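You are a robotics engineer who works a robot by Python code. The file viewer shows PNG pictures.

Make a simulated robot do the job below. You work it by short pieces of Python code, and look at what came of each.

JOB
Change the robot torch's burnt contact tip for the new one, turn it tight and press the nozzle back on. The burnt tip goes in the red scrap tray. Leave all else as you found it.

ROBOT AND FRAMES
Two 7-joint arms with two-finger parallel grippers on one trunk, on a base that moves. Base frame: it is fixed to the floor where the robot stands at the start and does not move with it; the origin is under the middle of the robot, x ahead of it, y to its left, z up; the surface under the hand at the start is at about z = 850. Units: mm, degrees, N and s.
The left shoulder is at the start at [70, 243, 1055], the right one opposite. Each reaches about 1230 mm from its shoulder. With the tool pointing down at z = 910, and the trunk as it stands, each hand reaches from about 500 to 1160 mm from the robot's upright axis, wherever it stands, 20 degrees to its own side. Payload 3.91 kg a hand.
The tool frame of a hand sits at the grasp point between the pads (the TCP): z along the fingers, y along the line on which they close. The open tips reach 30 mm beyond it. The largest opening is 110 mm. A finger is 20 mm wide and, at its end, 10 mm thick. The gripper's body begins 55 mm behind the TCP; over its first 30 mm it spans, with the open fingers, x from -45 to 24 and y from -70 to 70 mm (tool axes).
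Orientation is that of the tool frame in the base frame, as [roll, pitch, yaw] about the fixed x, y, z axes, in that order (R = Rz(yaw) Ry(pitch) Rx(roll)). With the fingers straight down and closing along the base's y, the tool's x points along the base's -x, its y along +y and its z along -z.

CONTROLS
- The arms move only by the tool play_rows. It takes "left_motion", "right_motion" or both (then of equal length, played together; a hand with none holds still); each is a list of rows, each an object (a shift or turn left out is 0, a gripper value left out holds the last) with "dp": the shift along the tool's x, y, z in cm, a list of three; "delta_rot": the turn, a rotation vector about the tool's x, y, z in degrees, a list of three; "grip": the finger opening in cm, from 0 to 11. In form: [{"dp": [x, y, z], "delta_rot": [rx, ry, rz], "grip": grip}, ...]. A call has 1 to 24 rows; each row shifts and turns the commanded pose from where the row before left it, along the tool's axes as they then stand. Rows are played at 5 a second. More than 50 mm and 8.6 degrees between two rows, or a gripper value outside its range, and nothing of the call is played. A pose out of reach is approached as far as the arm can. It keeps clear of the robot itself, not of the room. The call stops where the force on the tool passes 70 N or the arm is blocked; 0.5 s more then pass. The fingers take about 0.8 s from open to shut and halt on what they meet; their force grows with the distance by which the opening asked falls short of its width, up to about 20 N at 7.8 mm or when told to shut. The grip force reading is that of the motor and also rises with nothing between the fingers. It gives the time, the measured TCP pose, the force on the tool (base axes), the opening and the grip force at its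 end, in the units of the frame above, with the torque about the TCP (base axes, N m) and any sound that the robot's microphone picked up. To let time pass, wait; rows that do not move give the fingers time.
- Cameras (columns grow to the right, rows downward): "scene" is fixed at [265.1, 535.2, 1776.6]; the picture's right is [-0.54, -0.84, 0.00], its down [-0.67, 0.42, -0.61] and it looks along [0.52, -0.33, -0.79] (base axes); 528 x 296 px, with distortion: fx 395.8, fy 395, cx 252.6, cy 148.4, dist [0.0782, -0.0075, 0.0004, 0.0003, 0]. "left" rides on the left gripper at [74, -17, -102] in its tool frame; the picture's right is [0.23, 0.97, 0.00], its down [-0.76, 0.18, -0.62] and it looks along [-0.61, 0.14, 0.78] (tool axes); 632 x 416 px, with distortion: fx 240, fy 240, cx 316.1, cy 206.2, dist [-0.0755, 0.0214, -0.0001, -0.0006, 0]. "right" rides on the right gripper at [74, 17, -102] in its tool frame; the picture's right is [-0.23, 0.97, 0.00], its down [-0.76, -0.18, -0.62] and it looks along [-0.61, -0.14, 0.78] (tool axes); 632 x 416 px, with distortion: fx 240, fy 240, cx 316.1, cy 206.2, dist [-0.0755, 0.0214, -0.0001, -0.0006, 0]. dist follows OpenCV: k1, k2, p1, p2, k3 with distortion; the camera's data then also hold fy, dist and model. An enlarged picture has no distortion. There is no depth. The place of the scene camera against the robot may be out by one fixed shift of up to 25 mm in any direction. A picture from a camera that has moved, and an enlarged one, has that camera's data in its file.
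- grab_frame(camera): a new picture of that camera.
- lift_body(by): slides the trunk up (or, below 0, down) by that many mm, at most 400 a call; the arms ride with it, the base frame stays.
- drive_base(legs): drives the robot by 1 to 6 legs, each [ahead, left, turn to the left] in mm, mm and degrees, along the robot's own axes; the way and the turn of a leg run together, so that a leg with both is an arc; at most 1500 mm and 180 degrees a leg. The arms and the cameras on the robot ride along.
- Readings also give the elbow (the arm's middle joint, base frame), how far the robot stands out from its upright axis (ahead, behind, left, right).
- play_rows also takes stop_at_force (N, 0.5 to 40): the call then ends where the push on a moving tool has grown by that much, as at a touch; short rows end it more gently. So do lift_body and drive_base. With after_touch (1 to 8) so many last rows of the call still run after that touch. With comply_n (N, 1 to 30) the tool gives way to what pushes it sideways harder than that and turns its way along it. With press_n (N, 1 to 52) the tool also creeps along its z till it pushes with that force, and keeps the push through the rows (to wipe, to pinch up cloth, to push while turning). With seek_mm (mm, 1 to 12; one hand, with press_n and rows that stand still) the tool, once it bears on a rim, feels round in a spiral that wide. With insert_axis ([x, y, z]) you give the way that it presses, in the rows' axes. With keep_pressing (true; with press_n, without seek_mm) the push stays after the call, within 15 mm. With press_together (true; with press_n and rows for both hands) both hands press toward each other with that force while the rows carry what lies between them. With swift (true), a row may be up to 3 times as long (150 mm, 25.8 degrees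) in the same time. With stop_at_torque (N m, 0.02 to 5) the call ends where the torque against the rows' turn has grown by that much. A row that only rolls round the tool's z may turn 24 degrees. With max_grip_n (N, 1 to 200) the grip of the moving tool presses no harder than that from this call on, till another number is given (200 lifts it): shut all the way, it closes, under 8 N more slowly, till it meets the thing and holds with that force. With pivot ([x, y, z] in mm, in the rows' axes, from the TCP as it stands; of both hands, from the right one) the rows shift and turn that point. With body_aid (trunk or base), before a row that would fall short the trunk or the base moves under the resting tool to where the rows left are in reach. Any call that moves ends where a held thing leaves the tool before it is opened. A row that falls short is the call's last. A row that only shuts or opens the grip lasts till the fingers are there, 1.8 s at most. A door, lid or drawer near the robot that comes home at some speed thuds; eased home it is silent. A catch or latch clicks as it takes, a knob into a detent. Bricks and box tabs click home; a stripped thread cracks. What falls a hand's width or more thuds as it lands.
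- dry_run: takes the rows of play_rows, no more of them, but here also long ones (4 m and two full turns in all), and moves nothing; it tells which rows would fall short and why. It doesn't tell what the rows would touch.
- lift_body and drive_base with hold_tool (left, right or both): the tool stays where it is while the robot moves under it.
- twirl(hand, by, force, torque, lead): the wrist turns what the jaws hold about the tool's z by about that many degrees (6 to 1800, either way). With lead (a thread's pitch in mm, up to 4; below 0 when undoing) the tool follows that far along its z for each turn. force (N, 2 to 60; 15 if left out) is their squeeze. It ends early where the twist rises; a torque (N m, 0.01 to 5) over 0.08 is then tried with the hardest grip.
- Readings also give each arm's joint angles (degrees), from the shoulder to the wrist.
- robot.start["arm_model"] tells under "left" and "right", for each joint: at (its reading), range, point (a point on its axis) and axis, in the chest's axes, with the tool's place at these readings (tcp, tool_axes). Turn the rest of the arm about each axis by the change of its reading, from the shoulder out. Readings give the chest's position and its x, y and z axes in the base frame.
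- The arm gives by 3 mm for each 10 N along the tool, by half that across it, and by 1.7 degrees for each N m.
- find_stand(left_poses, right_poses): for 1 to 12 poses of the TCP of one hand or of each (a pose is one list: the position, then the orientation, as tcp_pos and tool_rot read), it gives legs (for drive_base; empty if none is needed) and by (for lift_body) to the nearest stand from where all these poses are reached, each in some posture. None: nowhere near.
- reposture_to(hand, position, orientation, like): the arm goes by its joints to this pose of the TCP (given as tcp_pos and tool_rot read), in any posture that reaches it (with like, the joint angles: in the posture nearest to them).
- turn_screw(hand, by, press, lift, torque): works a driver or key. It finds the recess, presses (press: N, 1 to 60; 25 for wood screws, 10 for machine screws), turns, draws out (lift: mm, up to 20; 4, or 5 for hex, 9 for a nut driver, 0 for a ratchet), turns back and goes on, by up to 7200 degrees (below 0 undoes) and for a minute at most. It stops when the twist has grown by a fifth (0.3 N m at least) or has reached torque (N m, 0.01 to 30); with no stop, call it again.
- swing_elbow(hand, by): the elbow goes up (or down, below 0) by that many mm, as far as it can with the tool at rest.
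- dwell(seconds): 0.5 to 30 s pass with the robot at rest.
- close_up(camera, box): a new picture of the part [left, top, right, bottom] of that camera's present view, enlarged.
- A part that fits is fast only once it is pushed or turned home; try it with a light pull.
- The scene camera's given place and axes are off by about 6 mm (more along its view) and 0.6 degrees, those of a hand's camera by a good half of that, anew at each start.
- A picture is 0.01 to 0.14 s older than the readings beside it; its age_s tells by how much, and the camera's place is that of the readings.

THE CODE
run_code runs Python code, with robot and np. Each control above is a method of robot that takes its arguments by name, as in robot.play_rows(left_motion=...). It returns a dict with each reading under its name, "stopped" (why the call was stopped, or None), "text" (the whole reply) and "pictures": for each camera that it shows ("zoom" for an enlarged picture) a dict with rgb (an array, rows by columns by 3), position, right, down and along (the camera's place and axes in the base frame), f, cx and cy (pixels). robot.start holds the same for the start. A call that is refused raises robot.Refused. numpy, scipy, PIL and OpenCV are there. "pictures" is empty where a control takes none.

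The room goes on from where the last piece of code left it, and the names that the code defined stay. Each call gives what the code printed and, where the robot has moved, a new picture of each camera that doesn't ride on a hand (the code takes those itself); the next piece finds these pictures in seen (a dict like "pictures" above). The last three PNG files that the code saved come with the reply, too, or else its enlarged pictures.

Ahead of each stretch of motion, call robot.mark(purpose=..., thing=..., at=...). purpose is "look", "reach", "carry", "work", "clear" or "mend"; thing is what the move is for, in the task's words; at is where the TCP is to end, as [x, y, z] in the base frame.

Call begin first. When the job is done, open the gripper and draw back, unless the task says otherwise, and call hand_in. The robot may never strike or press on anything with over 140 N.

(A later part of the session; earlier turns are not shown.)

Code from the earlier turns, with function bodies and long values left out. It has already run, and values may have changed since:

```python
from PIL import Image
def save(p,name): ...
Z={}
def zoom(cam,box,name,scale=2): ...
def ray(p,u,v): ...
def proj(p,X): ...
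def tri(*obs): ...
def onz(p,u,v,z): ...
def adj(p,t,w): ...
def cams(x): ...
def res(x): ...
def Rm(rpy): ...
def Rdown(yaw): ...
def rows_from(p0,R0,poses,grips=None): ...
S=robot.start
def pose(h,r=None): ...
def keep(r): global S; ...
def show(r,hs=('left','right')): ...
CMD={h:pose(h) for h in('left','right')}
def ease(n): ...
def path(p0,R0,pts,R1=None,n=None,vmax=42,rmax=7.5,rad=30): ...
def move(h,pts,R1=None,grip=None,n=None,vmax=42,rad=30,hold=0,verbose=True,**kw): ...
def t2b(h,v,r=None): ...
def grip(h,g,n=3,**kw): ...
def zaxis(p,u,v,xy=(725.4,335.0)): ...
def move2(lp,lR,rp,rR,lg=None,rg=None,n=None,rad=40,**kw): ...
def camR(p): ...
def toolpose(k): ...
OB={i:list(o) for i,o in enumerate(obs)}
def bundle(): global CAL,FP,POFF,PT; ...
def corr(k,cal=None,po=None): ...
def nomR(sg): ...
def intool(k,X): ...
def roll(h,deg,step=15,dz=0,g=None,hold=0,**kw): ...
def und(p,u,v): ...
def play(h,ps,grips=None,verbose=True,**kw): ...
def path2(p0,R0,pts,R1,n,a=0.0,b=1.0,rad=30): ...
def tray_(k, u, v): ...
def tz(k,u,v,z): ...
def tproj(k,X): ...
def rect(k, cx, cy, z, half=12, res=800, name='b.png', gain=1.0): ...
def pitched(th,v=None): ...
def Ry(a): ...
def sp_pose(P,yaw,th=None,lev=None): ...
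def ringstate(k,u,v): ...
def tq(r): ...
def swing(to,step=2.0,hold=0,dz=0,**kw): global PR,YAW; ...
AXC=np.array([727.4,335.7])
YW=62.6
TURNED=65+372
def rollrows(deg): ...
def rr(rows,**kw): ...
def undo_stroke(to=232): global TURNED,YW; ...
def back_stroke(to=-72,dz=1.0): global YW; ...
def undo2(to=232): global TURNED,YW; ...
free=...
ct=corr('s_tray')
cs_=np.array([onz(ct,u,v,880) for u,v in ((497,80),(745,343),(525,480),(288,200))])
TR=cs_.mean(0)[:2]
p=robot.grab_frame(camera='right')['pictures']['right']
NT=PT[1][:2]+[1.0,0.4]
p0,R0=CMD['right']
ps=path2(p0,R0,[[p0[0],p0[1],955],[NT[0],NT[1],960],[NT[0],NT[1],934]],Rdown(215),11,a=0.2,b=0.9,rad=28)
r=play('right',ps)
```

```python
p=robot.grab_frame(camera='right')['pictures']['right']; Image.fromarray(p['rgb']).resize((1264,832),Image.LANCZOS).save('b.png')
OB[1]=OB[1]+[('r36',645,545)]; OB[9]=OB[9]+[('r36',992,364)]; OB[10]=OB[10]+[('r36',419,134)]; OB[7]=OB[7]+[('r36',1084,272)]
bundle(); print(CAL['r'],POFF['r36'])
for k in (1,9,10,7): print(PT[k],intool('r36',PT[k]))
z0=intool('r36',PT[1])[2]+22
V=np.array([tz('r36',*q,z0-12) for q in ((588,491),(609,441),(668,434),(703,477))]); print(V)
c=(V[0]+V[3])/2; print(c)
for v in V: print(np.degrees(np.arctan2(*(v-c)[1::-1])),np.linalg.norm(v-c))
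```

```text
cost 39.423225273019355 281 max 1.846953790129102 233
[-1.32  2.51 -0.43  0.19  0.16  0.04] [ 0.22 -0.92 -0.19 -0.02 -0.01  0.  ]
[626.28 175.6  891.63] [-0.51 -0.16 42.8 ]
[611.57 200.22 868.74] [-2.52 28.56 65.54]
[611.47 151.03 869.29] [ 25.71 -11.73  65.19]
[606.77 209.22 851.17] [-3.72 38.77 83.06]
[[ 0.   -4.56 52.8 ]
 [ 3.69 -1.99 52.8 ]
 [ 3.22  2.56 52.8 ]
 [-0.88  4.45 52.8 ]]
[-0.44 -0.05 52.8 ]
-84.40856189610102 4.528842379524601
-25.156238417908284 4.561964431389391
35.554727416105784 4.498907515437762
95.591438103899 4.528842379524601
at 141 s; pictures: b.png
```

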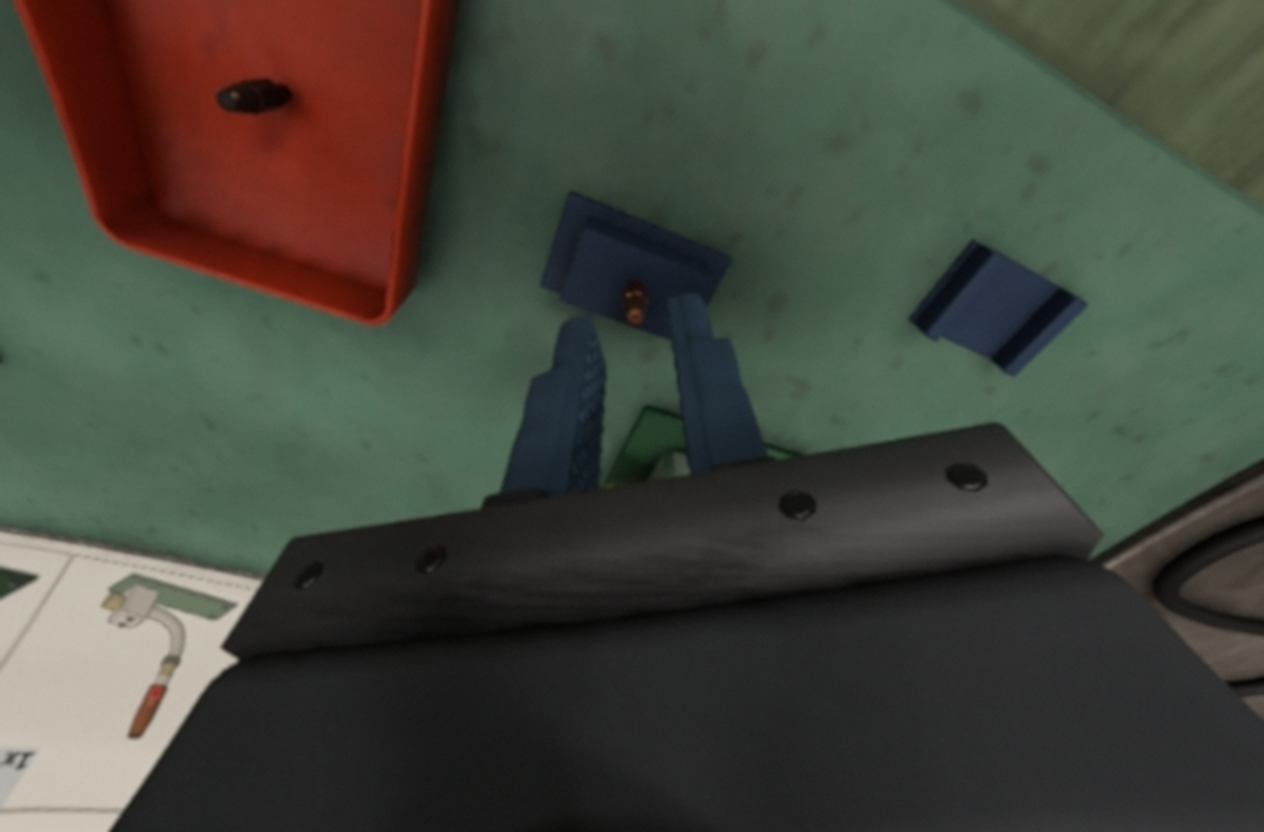

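```python
p0,R0=CMD['right']; pe=p0+R0@np.array([-0.5,-0.15,33.6])
ps=path2(p0,R0,[pe],Rdown(240),7,a=0,b=0.75)
r=play('right',ps,[1.5]*len(ps))
Z['r37']=zoom('right',[276,140,356,200],'a.png')
```

```text
t 142.2 stopped None
right [626.3, 175.4, 900.7] [-180.0, -0.2, -120.0] F [-0.2, 0.7, -0.1] T [0.03, -0.01, 0.01] w 15.5 g 0.0 q [91.0, 13.1, -86.2, 105.9, -88.4, 93.6, -147.2]
at 142 s; pictures: scene, a.png
```

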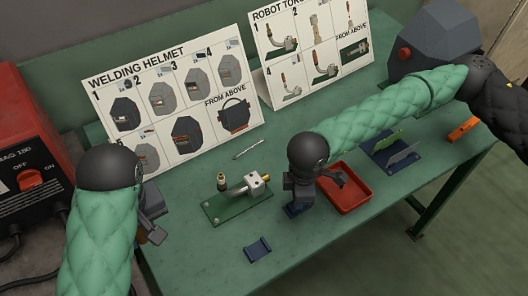

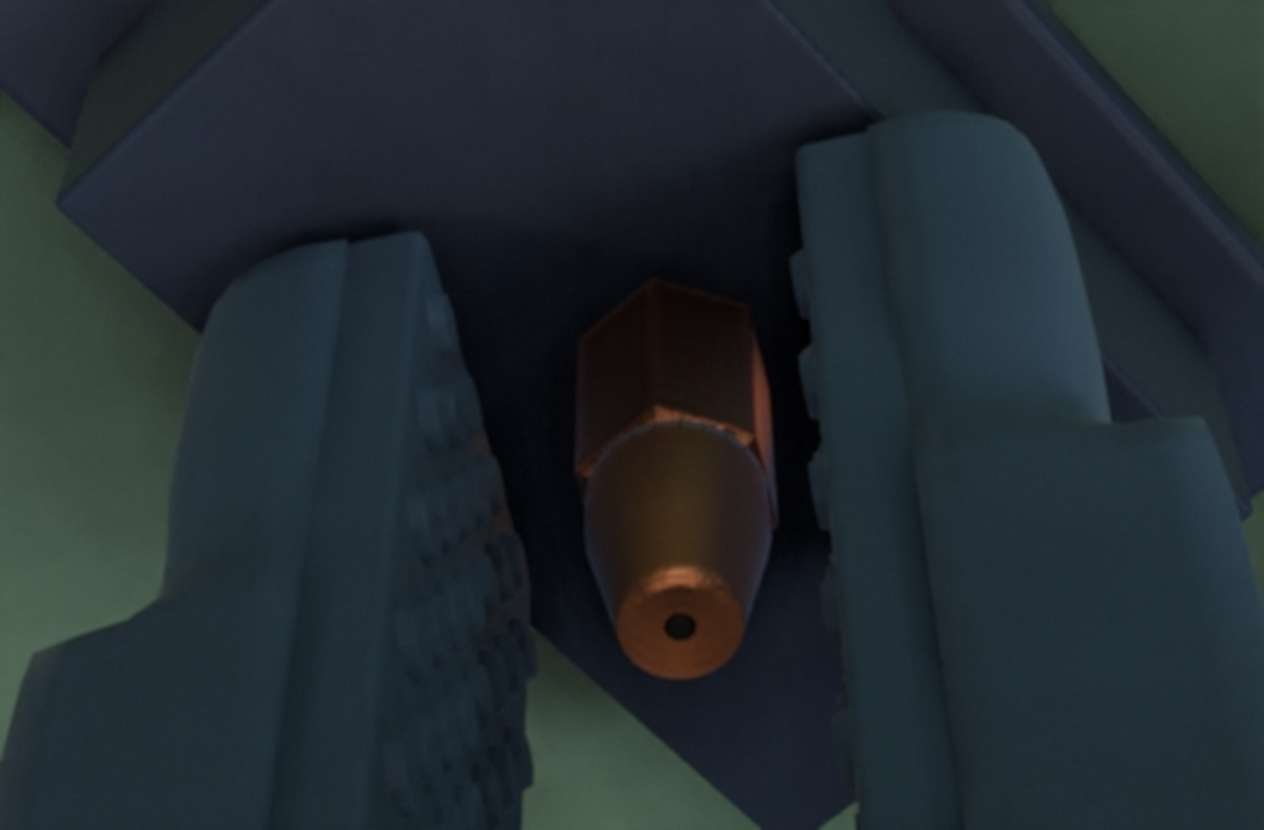

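```python
e=tz('r37',680,627,9.3); print(e)
r=rr([{'dp':[e[0]/10,e[1]/10,0]},{'grip':0.0},{},{}])
Z['r38']=zoom('right',[276,140,356,200],'a.png')
robot.mark(purpose='carry',thing='new contact tip',at=[727.4,335.7,1040])
r=rr([{'dp':[0,0,-a/10]} for a in (1.5,3,4.5,5,5)],stop_at_force=8)
Z['r39']=zoom('right',[276,140,356,200],'b.png')
```

```text
[-0.24  0.8   9.3 ]
t 143.3 stopped None
right [626.5, 175.5, 900.4] [179.9, -0.3, -120.0] F [-1.2, 0.0, 0.7] T [-0.04, -0.01, -0.02] w 8.2 g 19.5 q [91.0, 13.0, -86.3, 105.8, -88.4, 93.6, -147.1]
   mean [0.09, -0.05, -0.12]
t 144.9 stopped None
right [625.8, 175.9, 920.6] [179.9, -0.3, -120.0] F [0.4, 0.0, -0.6] T [0.0, 0.03, -0.02] w 8.2 g 19.7 q [92.0, 12.9, -85.3, 105.6, -87.1, 94.5, -147.1]
at 145 s; pictures: scene, a.png, b.png
```

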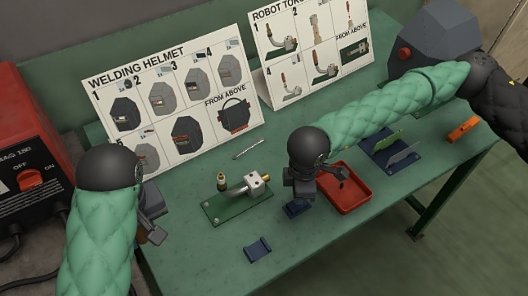

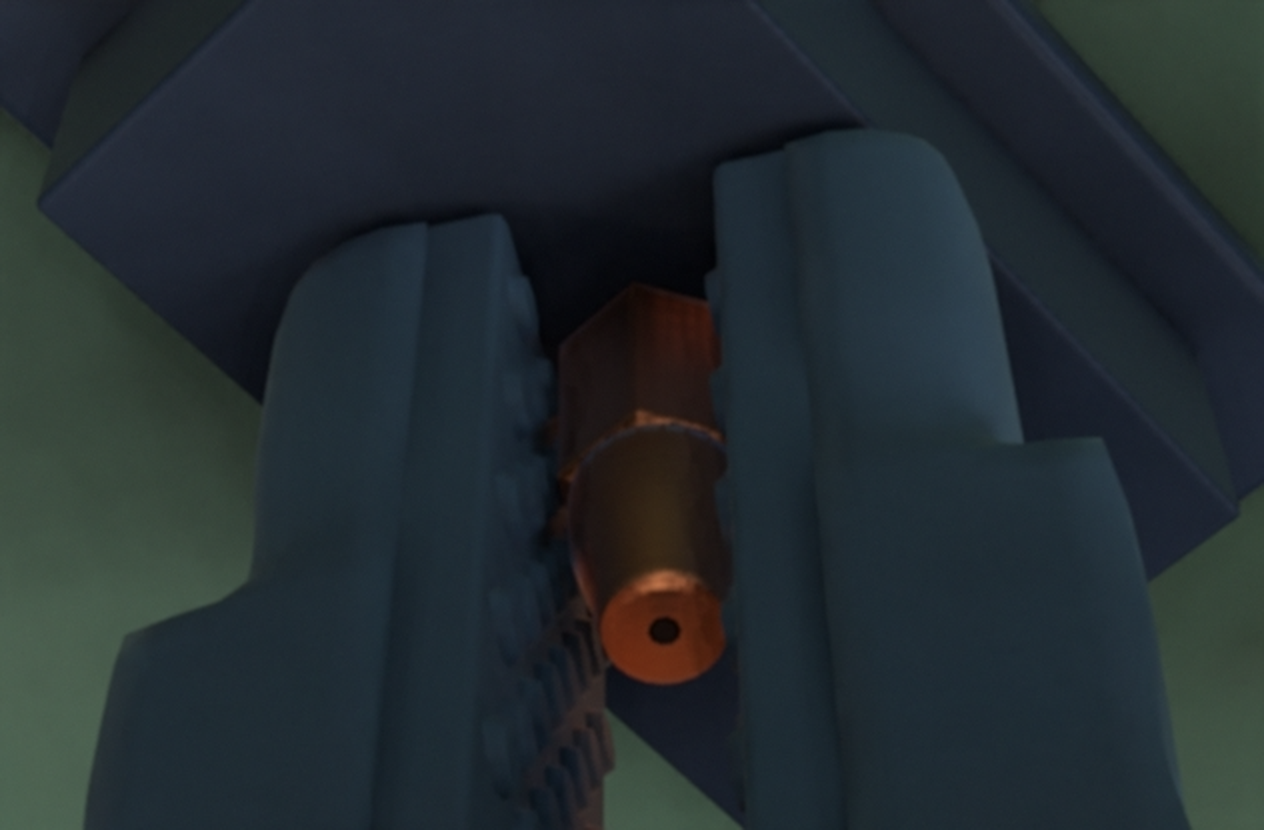

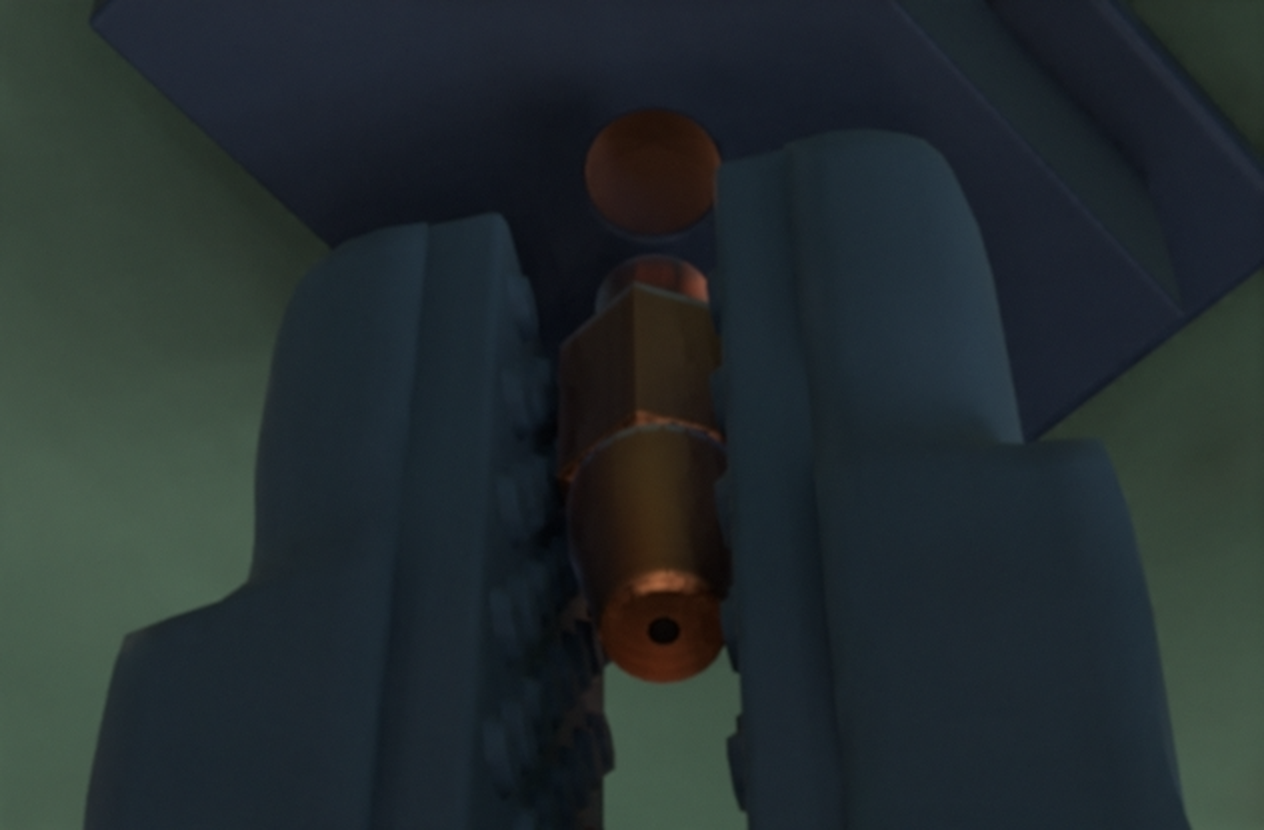

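```python
p0,R0=CMD['right']
ps=path2(p0,R0,[[p0[0]+8,p0[1]+12,1010],[AXC[0]-15,AXC[1]-24,1078],[AXC[0],AXC[1],1072],[AXC[0],AXC[1],1047]],Rdown(232),15,a=0.1,b=0.9,rad=40)
print(np.array([p for p,R in ps]))
r=play('right',ps)
Z['r40']=zoom('right',[286,125,346,185],'a.png')
Z['l29']=zoom('left',[10,130,150,230],'b.png')
Z['s8']=zoom('scene',[200,160,244,200],'c.png')
```

```text
[[ 628.01  177.12  926.61]
 [ 629.06  178.69  938.46]
 [ 630.49  180.83  954.65]
 [ 632.34  183.62  974.65]
 [ 636.64  190.33  996.66]
 [ 645.49  204.4  1016.33]
 [ 658.01  224.47 1029.98]
 [ 671.39  245.92 1041.79]
 [ 684.52  266.98 1053.39]
 [ 696.96  286.94 1064.27]
 [ 708.6   305.6  1072.53]
 [ 719.17  322.53 1075.19]
 [ 725.85  333.22 1065.91]
 [ 727.29  335.53 1054.29]
 [ 727.4   335.7  1047.  ]]
t 148.4 stopped None
right [726.2, 335.0, 1047.1] [179.9, -0.1, -127.9] F [0.1, -0.3, -0.3] T [0.02, 0.0, 0.04] w 8.2 g 20.4 q [100.1, -6.1, -81.6, 72.6, -82.8, 99.5, -152.2]
at 148 s; pictures: scene, a.png, b.png, c.png
```

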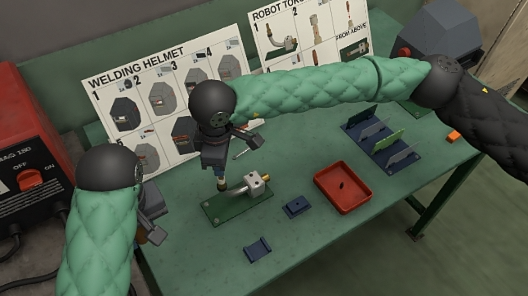

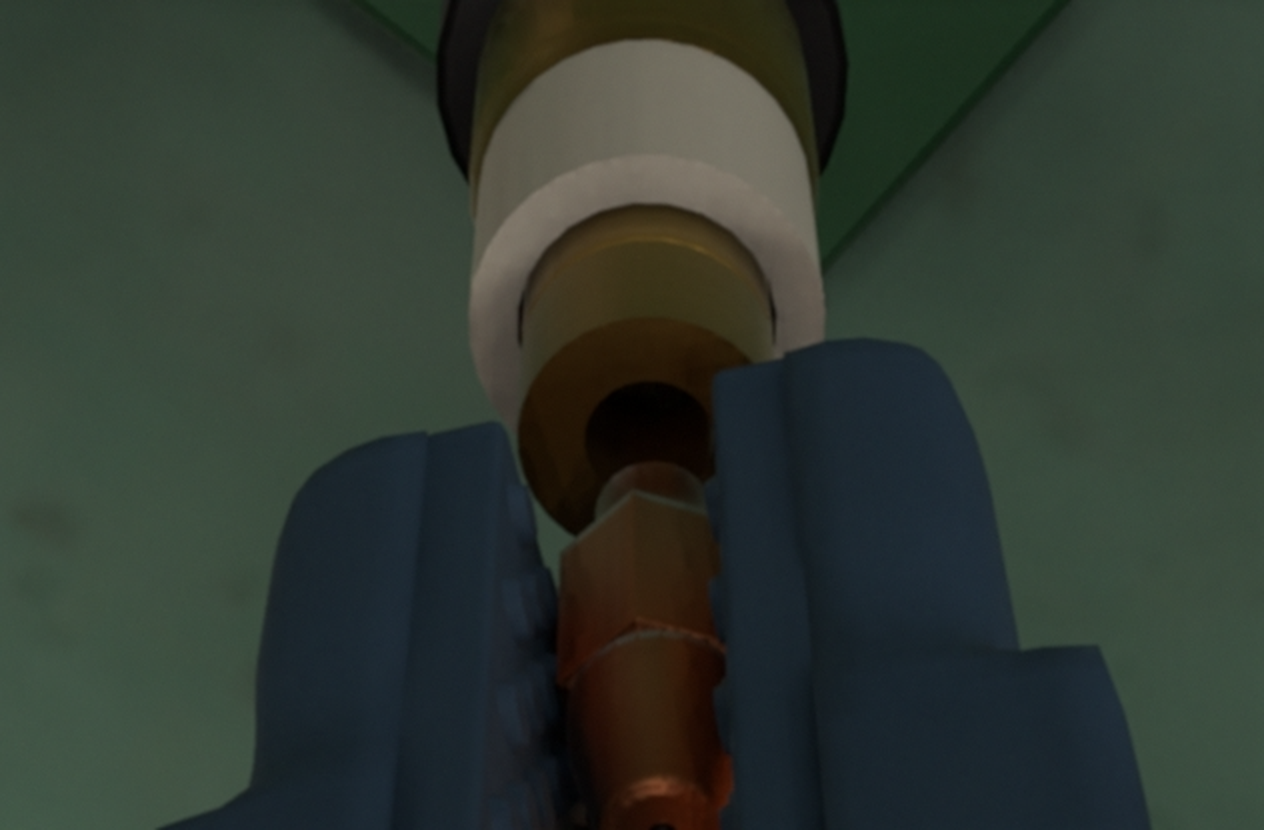

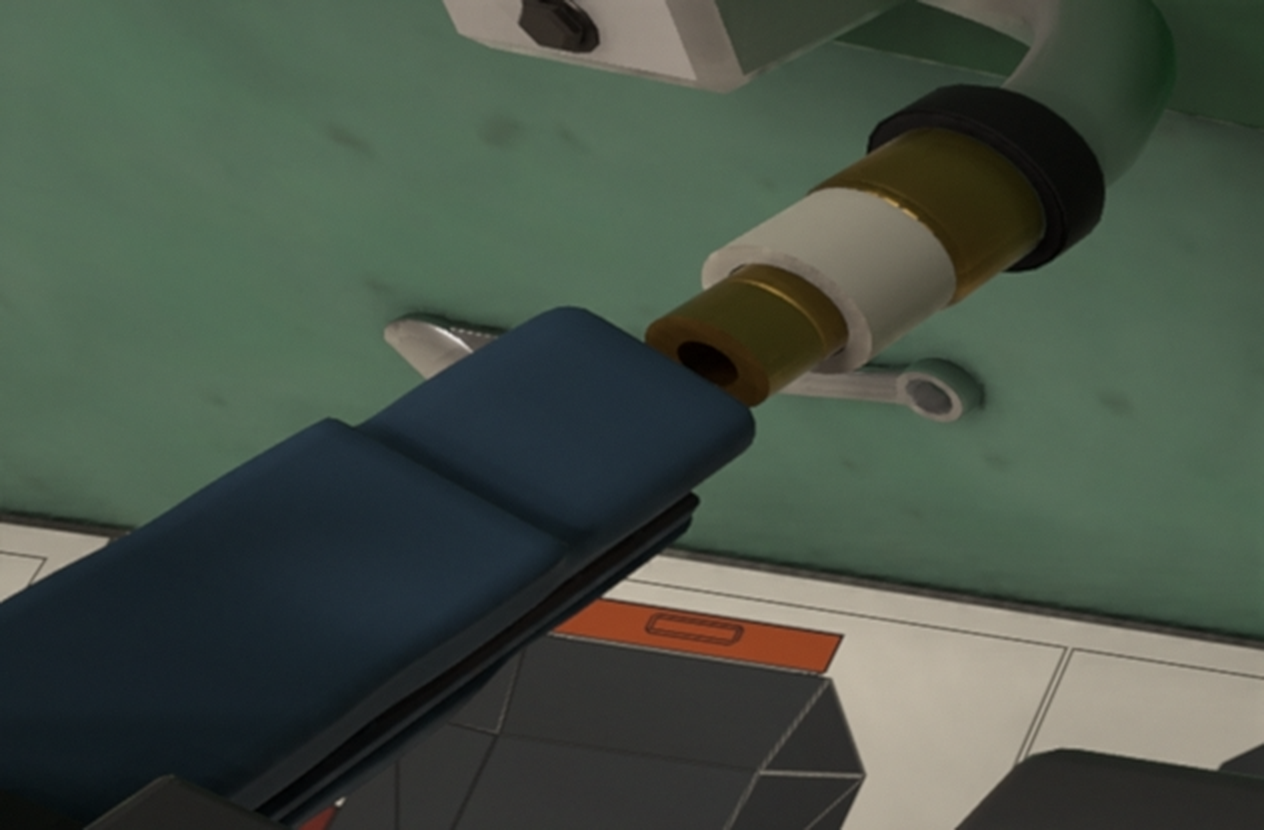

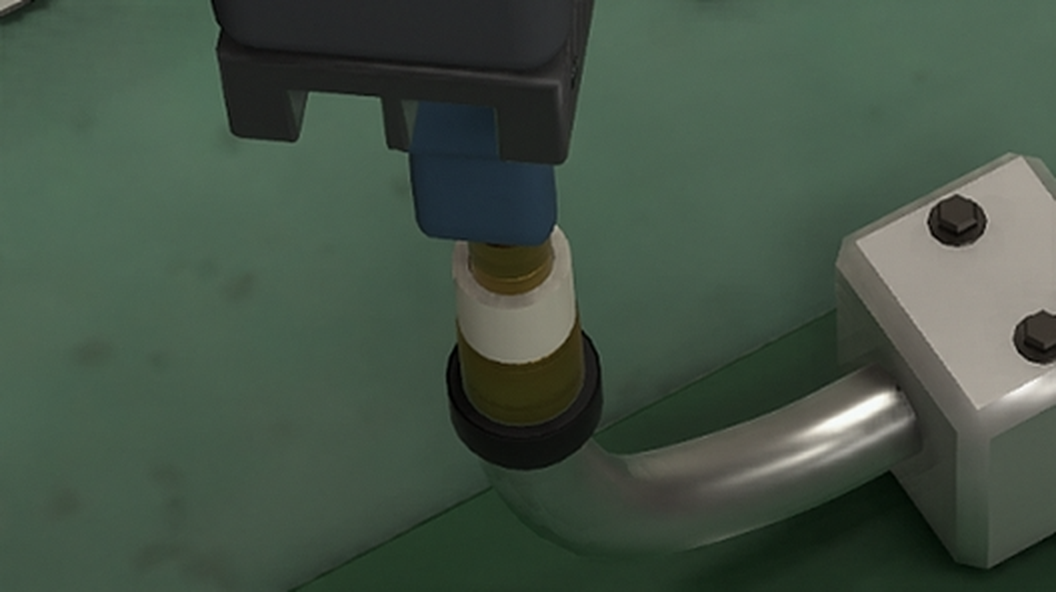

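```python
top=tz('r39',663,630,9.3); print('tip axis',top)
V=np.array([tz('r39',*q,31.3) for q in ((561,346),(636,284))]); print('hex base',V)
for z in (36,37,38,39): print(z,'stub front',tz('r40',651,461,z),'left',tz('r40',596,515,z))
for z in (43,43.5,44,44.5,45): print(z,'hole',tz('r40',648,440,z),tz('r40',648,381,z),tz('r40',586,440,z))
OB['holdtop']+=[('r40',648,440)]; OB['difftop']+=[('r40',647,315)]
# outer corner of the near finger seen by the fixed left camera, against its earlier views
cl=corr('l10'); R=CMD['right'][1]
print(toolpose('r40')[0],S['right_tcp_pos'])
```

```text
tip axis [-0.23  0.09  9.3 ]
hex base [[ 1.88 -4.02 31.3 ]
 [ 4.17  0.05 31.3 ]]
36 stub front [ 3.18  0.59 36.  ] left [ 1.02 -2.58 36.  ]
37 stub front [ 2.68  0.48 37.  ] left [ 0.51 -2.71 37.  ]
38 stub front [ 2.18  0.38 38.  ] left [-0.   -2.84 38.  ]
39 stub front [ 1.69  0.27 39.  ] left [-0.51 -2.96 39.  ]
43 hole [ 0.84 -0.04 43.  ] [ 3.89  0.65 43.  ] [ 1.53 -3.01 43.  ]
43.5 hole [ 0.6 -0.1 43.5] [ 3.66  0.6  43.5 ] [ 1.29 -3.07 43.5 ]
44 hole [ 0.35 -0.15 44.  ] [ 3.42  0.55 44.  ] [ 1.04 -3.13 44.  ]
44.5 hole [ 0.11 -0.2  44.5 ] [ 3.19  0.5  44.5 ] [ 0.8  -3.19 44.5 ]
45 hole [-0.14 -0.25 45.  ] [ 2.96  0.45 45.  ] [ 0.56 -3.25 45.  ]
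[ 726.43  336.29 1046.6 ] [726.2, 335.0, 1047.1]
at 148 s; pictures: none, as the robot has not moved
```

```python
p0,R0=CMD['right']; Z0=p0[2]
dz=[1.5,3.2,4.8,6,7,7.8,8.6,9.4,10.2,11,11.8]
ps=[(p0+R0@np.array([0.7*min(1,(i+1)/2),-0.2*min(1,(i+1)/2),d]),R0) for i,d in enumerate(dz)]
r=play('right',ps,stop_at_force=3); XY_IN=ps[-1][0][:2].copy(); print(XY_IN)
Z['r41']=zoom('right',[286,125,346,185],'a.png')
Z['l30']=zoom('left',[10,130,150,230],'b.png')
```

```text
t 150.5 stopped stopped in row 8 (right hand): the force on the tool changed by as much as was asked; the commanded pose now lies on the row's line, as far along as the tool got
right [726.8, 334.8, 1038.6] [179.9, -0.1, -127.9] F [2.4, 1.6, 0.3] T [-0.01, 0.0, 0.01] w 8.2 g 20.4 q [99.7, -5.8, -81.9, 73.2, -83.1, 99.1, -151.9]
[727.13 335.03]
at 150 s; pictures: scene, a.png, b.png
```

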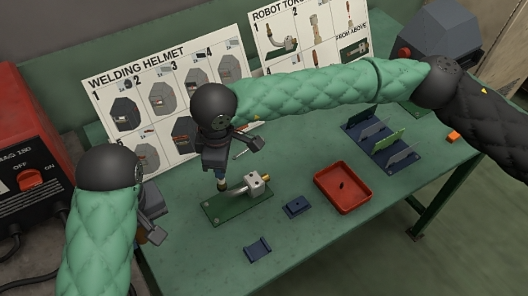

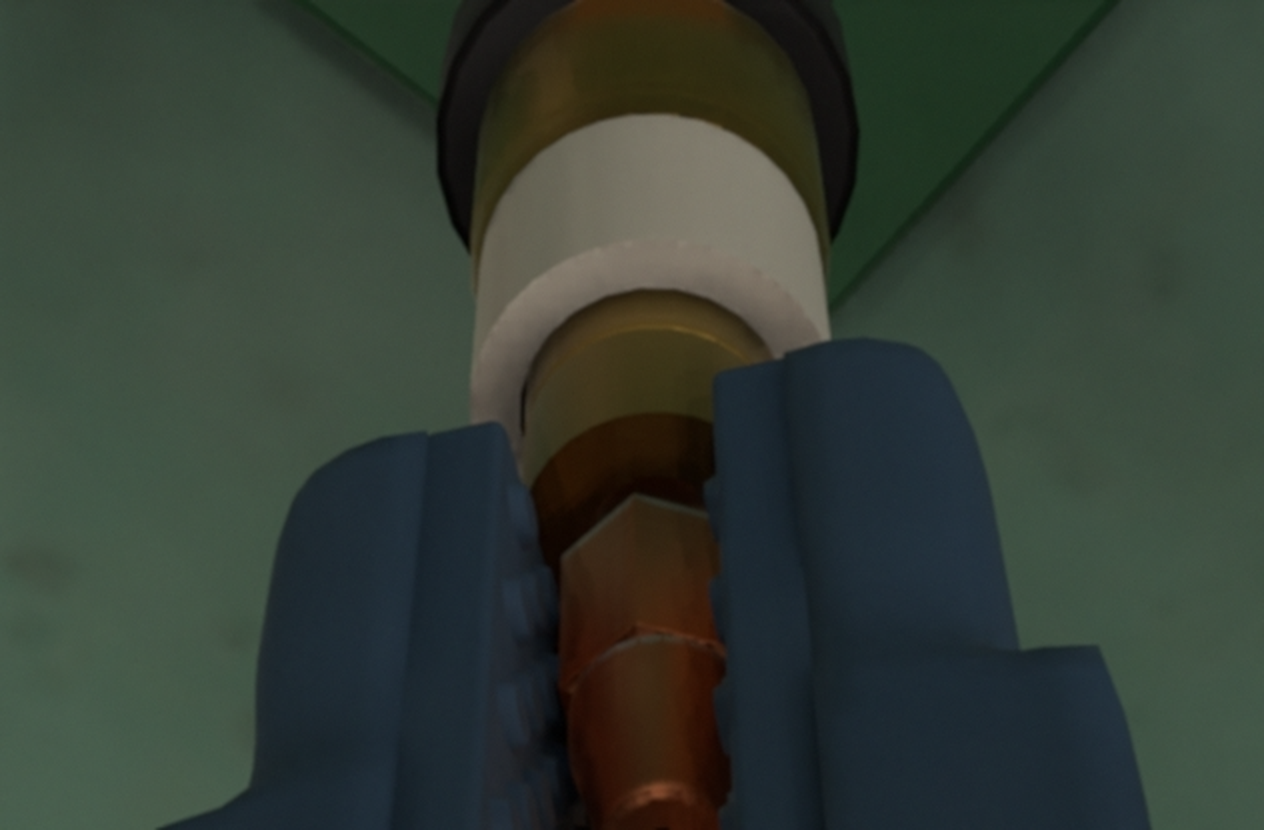

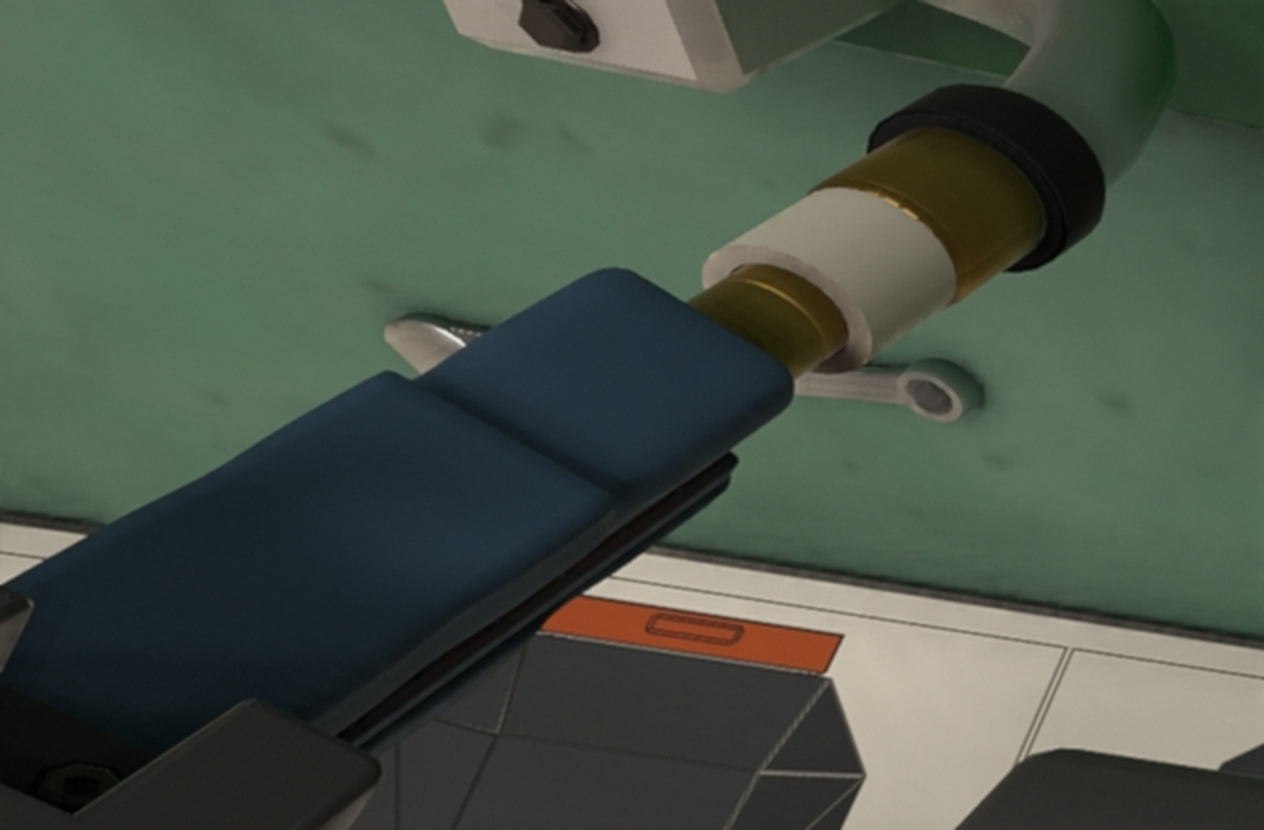

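```python
CMD['right']=(np.array([XY_IN[0],XY_IN[1],1038.5]),R0); YW=232
robot.mark(purpose='work',thing='new contact tip',at=[727.4,335.3,1034.3])
d=R0.T@np.array([0.35,0.25,-0.6])
r=rr([{'dp':list(d/10)}]+rollrows(300),press_n=4); YW-=300; TIN=300; print(r['text'])
Z['r42']=zoom('right',[286,125,346,200],'a.png')
Z['l31']=zoom('left',[10,130,150,230],'b.png')
```

```text
t 155.0 stopped None
right [727.3, 334.9, 1038.6] [-179.9, -0.2, -68.1] F [1.6, -0.6, 7.3] T [0.01, -0.01, 0.0] w 8.2 g 20.0 q [111.8, -6.0, -98.3, 73.0, -66.7, 86.4, 144.8]
clock: 155.0
left_tcp_pos: [635.6, 544.7, 1102.0]
left_tool_rot: [179.9, -0.2, 180.0]
left_contact_force: [1.3, -0.4, -1.3]
left_torque: [-0.02, 0.02, 0.01]
left_width: 24.9
left_gripper_force: 20.1
left_joint angles: [125.2, 76.6, -103.5, 107.7, 103.8, -107.3, 32.2]
left_elbow: [203.7, 758.5, 1140.3]
right_tcp_pos: [727.3, 334.9, 1038.6]
right_tool_rot: [-179.9, -0.2, -68.1]
right_contact_force: [1.6, -0.6, 7.3]
right_torque: [0.01, -0.01, 0.0]
right_width: 8.2
right_gripper_force: 20.0
right_joint angles: [111.8, -6.0, -98.3, 73.0, -66.7, 86.4, 144.8]
right_elbow: [567.6, -151.5, 1248.7]
right joints allow a turn about the tool's z of: [30.0, -310.0]
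trunk travel left (down, up): [-502.0, 438.0]
robot x, y, heading: [-1.1, -0.2, -0.0]
stands out: [787.0, 270.0, 851.0, 312.0]
chest position: [9.3, 6.7, 1055.8]
chest axes: [[1.0, 0.0, -0.0084], [0.0, 1.0, -0.0058], [0.0084, 0.0058, 0.9999]]
at 155 s; pictures: scene, a.png, b.png
```

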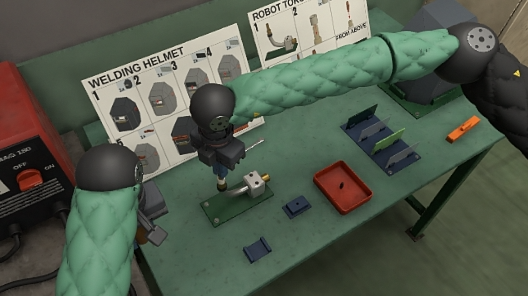

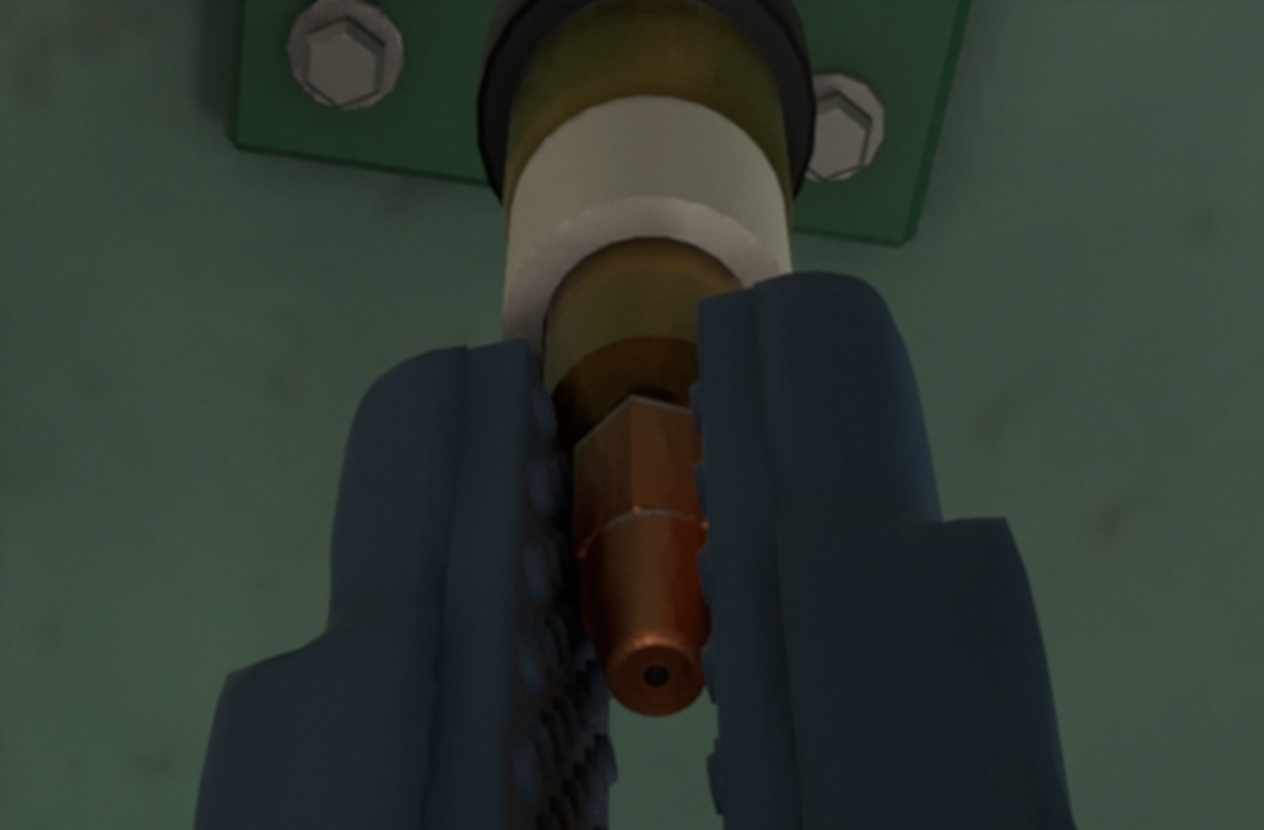

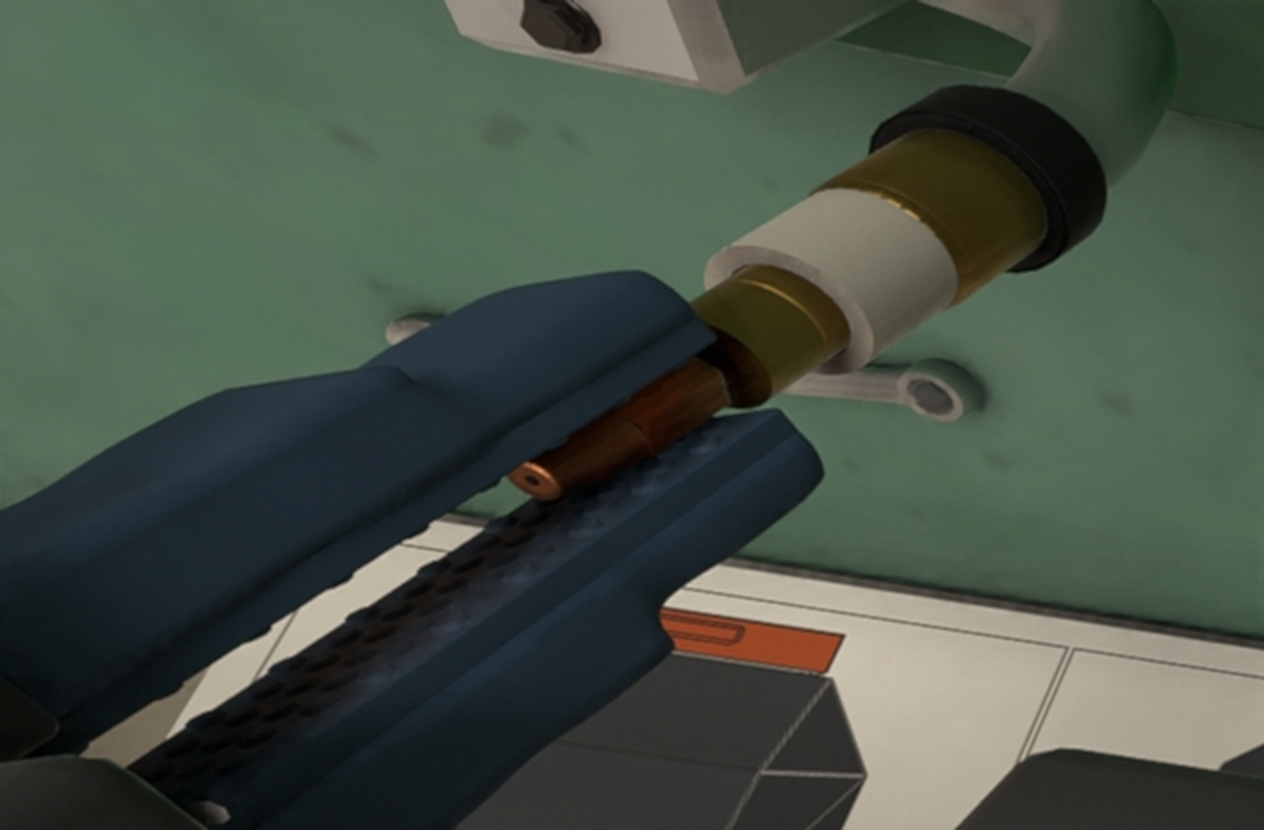

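```python
print(zaxis(corr('l10'),533-2,481,PT['tiptop'][:2])[2]-PT['tiptop'][2])
r=rr([{'dp':[0,0,-0.2]},{'dp':[0,0,-0.17]},{},{},{}])
Z['l32']=zoom('left',[50,150,120,200],'b.png')
```

```text
3.3443558361741452
t 156.1 stopped None
right [727.4, 334.9, 1038.7] [-180.0, -0.2, -68.0] F [3.4, 1.1, -3.1] T [0.03, -0.04, -0.03] w 8.2 g 19.9 q [111.9, -5.9, -98.2, 73.2, -66.7, 86.4, 144.8]
   mean [2.45, 0.13, -3.11]
at 156 s; pictures: scene, b.png
```

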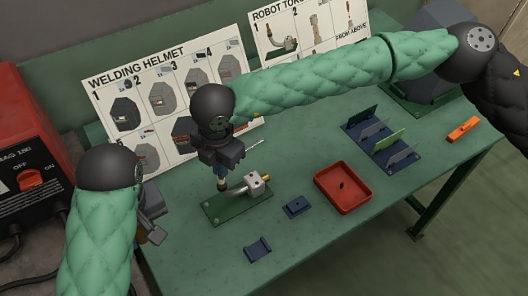

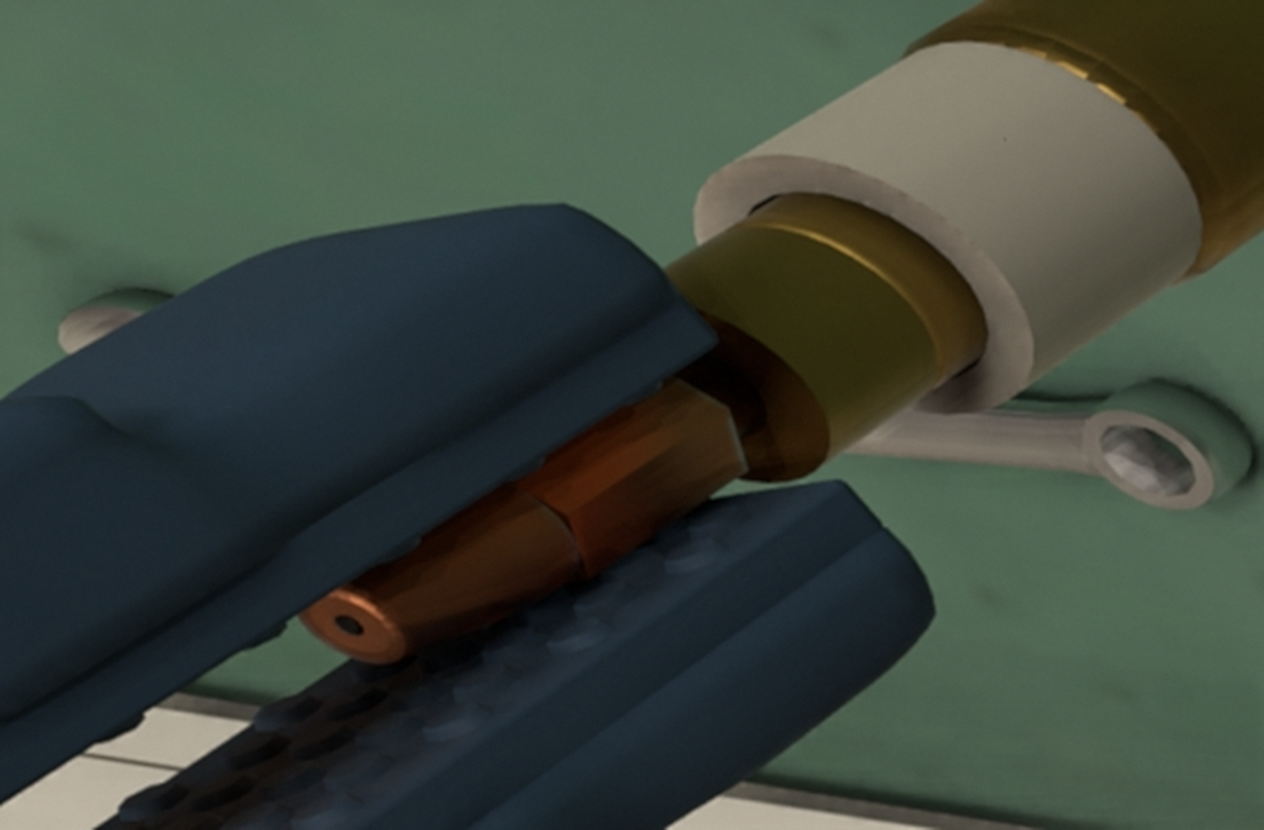

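```python
CMD['right']=(np.array([CMD['right'][0][0],CMD['right'][0][1],1039.0]),CMD['right'][1])
def in_stroke(deg=300,push=0.83,**kw):
    global TIN
    r=rr([{'grip':1.5}]+rollrows(-300)+[{}])
    if r['stopped']: return r
    r=rr([{'grip':0.0},{'dp':[0,0,push/10]}]+rollrows(deg),**kw); TIN+=deg
    return r
for i in range(3):
    r=in_stroke()
    k='l%d'%(33+i); Z[k]=zoom('left',[50,150,120,200],'abc'[i]+'.png')
    if r['stopped']: break
```

```text
t 160.2 stopped None
right [727.2, 335.3, 1039.2] [179.9, -0.2, -127.7] F [0.3, 0.0, 1.0] T [-0.01, -0.02, -0.02] w 15.1 g 0.1 q [99.2, -6.0, -81.3, 73.0, -83.8, 99.8, -152.1]
t 164.1 stopped None
right [727.0, 335.4, 1037.9] [180.0, -0.2, -68.2] F [1.1, 0.7, -0.1] T [0.0, -0.01, -0.04] w 8.0 g 20.4 q [112.1, -5.9, -98.1, 72.9, -66.5, 86.8, 144.7]
t 168.2 stopped None
right [726.3, 336.4, 1037.9] [-179.9, -0.2, -128.0] F [0.6, -0.2, 0.0] T [0.02, 0.01, 0.0] w 14.8 g 0.0 q [99.4, -6.2, -81.1, 72.7, -83.8, 100.1, -151.9]
t 172.0 stopped None
right [726.1, 336.2, 1036.8] [-180.0, 0.0, -68.1] F [0.8, 1.4, 0.9] T [0.12, 0.01, 0.02] w 7.2 g 20.1 q [111.2, -5.8, -97.2, 73.0, -67.6, 87.1, 145.1]
t 175.6 stopped None
right [725.6, 334.7, 1037.8] [-179.9, -0.3, -127.9] F [0.8, 0.3, 0.2] T [-0.04, -0.02, -0.01] w 14.9 g 0.0 q [99.0, -6.1, -81.0, 72.9, -84.0, 100.0, -152.0]
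t 179.5 stopped None
right [726.9, 335.6, 1037.1] [179.8, 0.1, -68.4] F [-1.8, 2.8, -0.4] T [0.06, 0.03, 0.0] w 7.2 g 20.0 q [111.3, -5.8, -97.1, 72.8, -67.2, 87.4, 145.2]
at 179 s; pictures: scene, a.png, b.png, c.png
```

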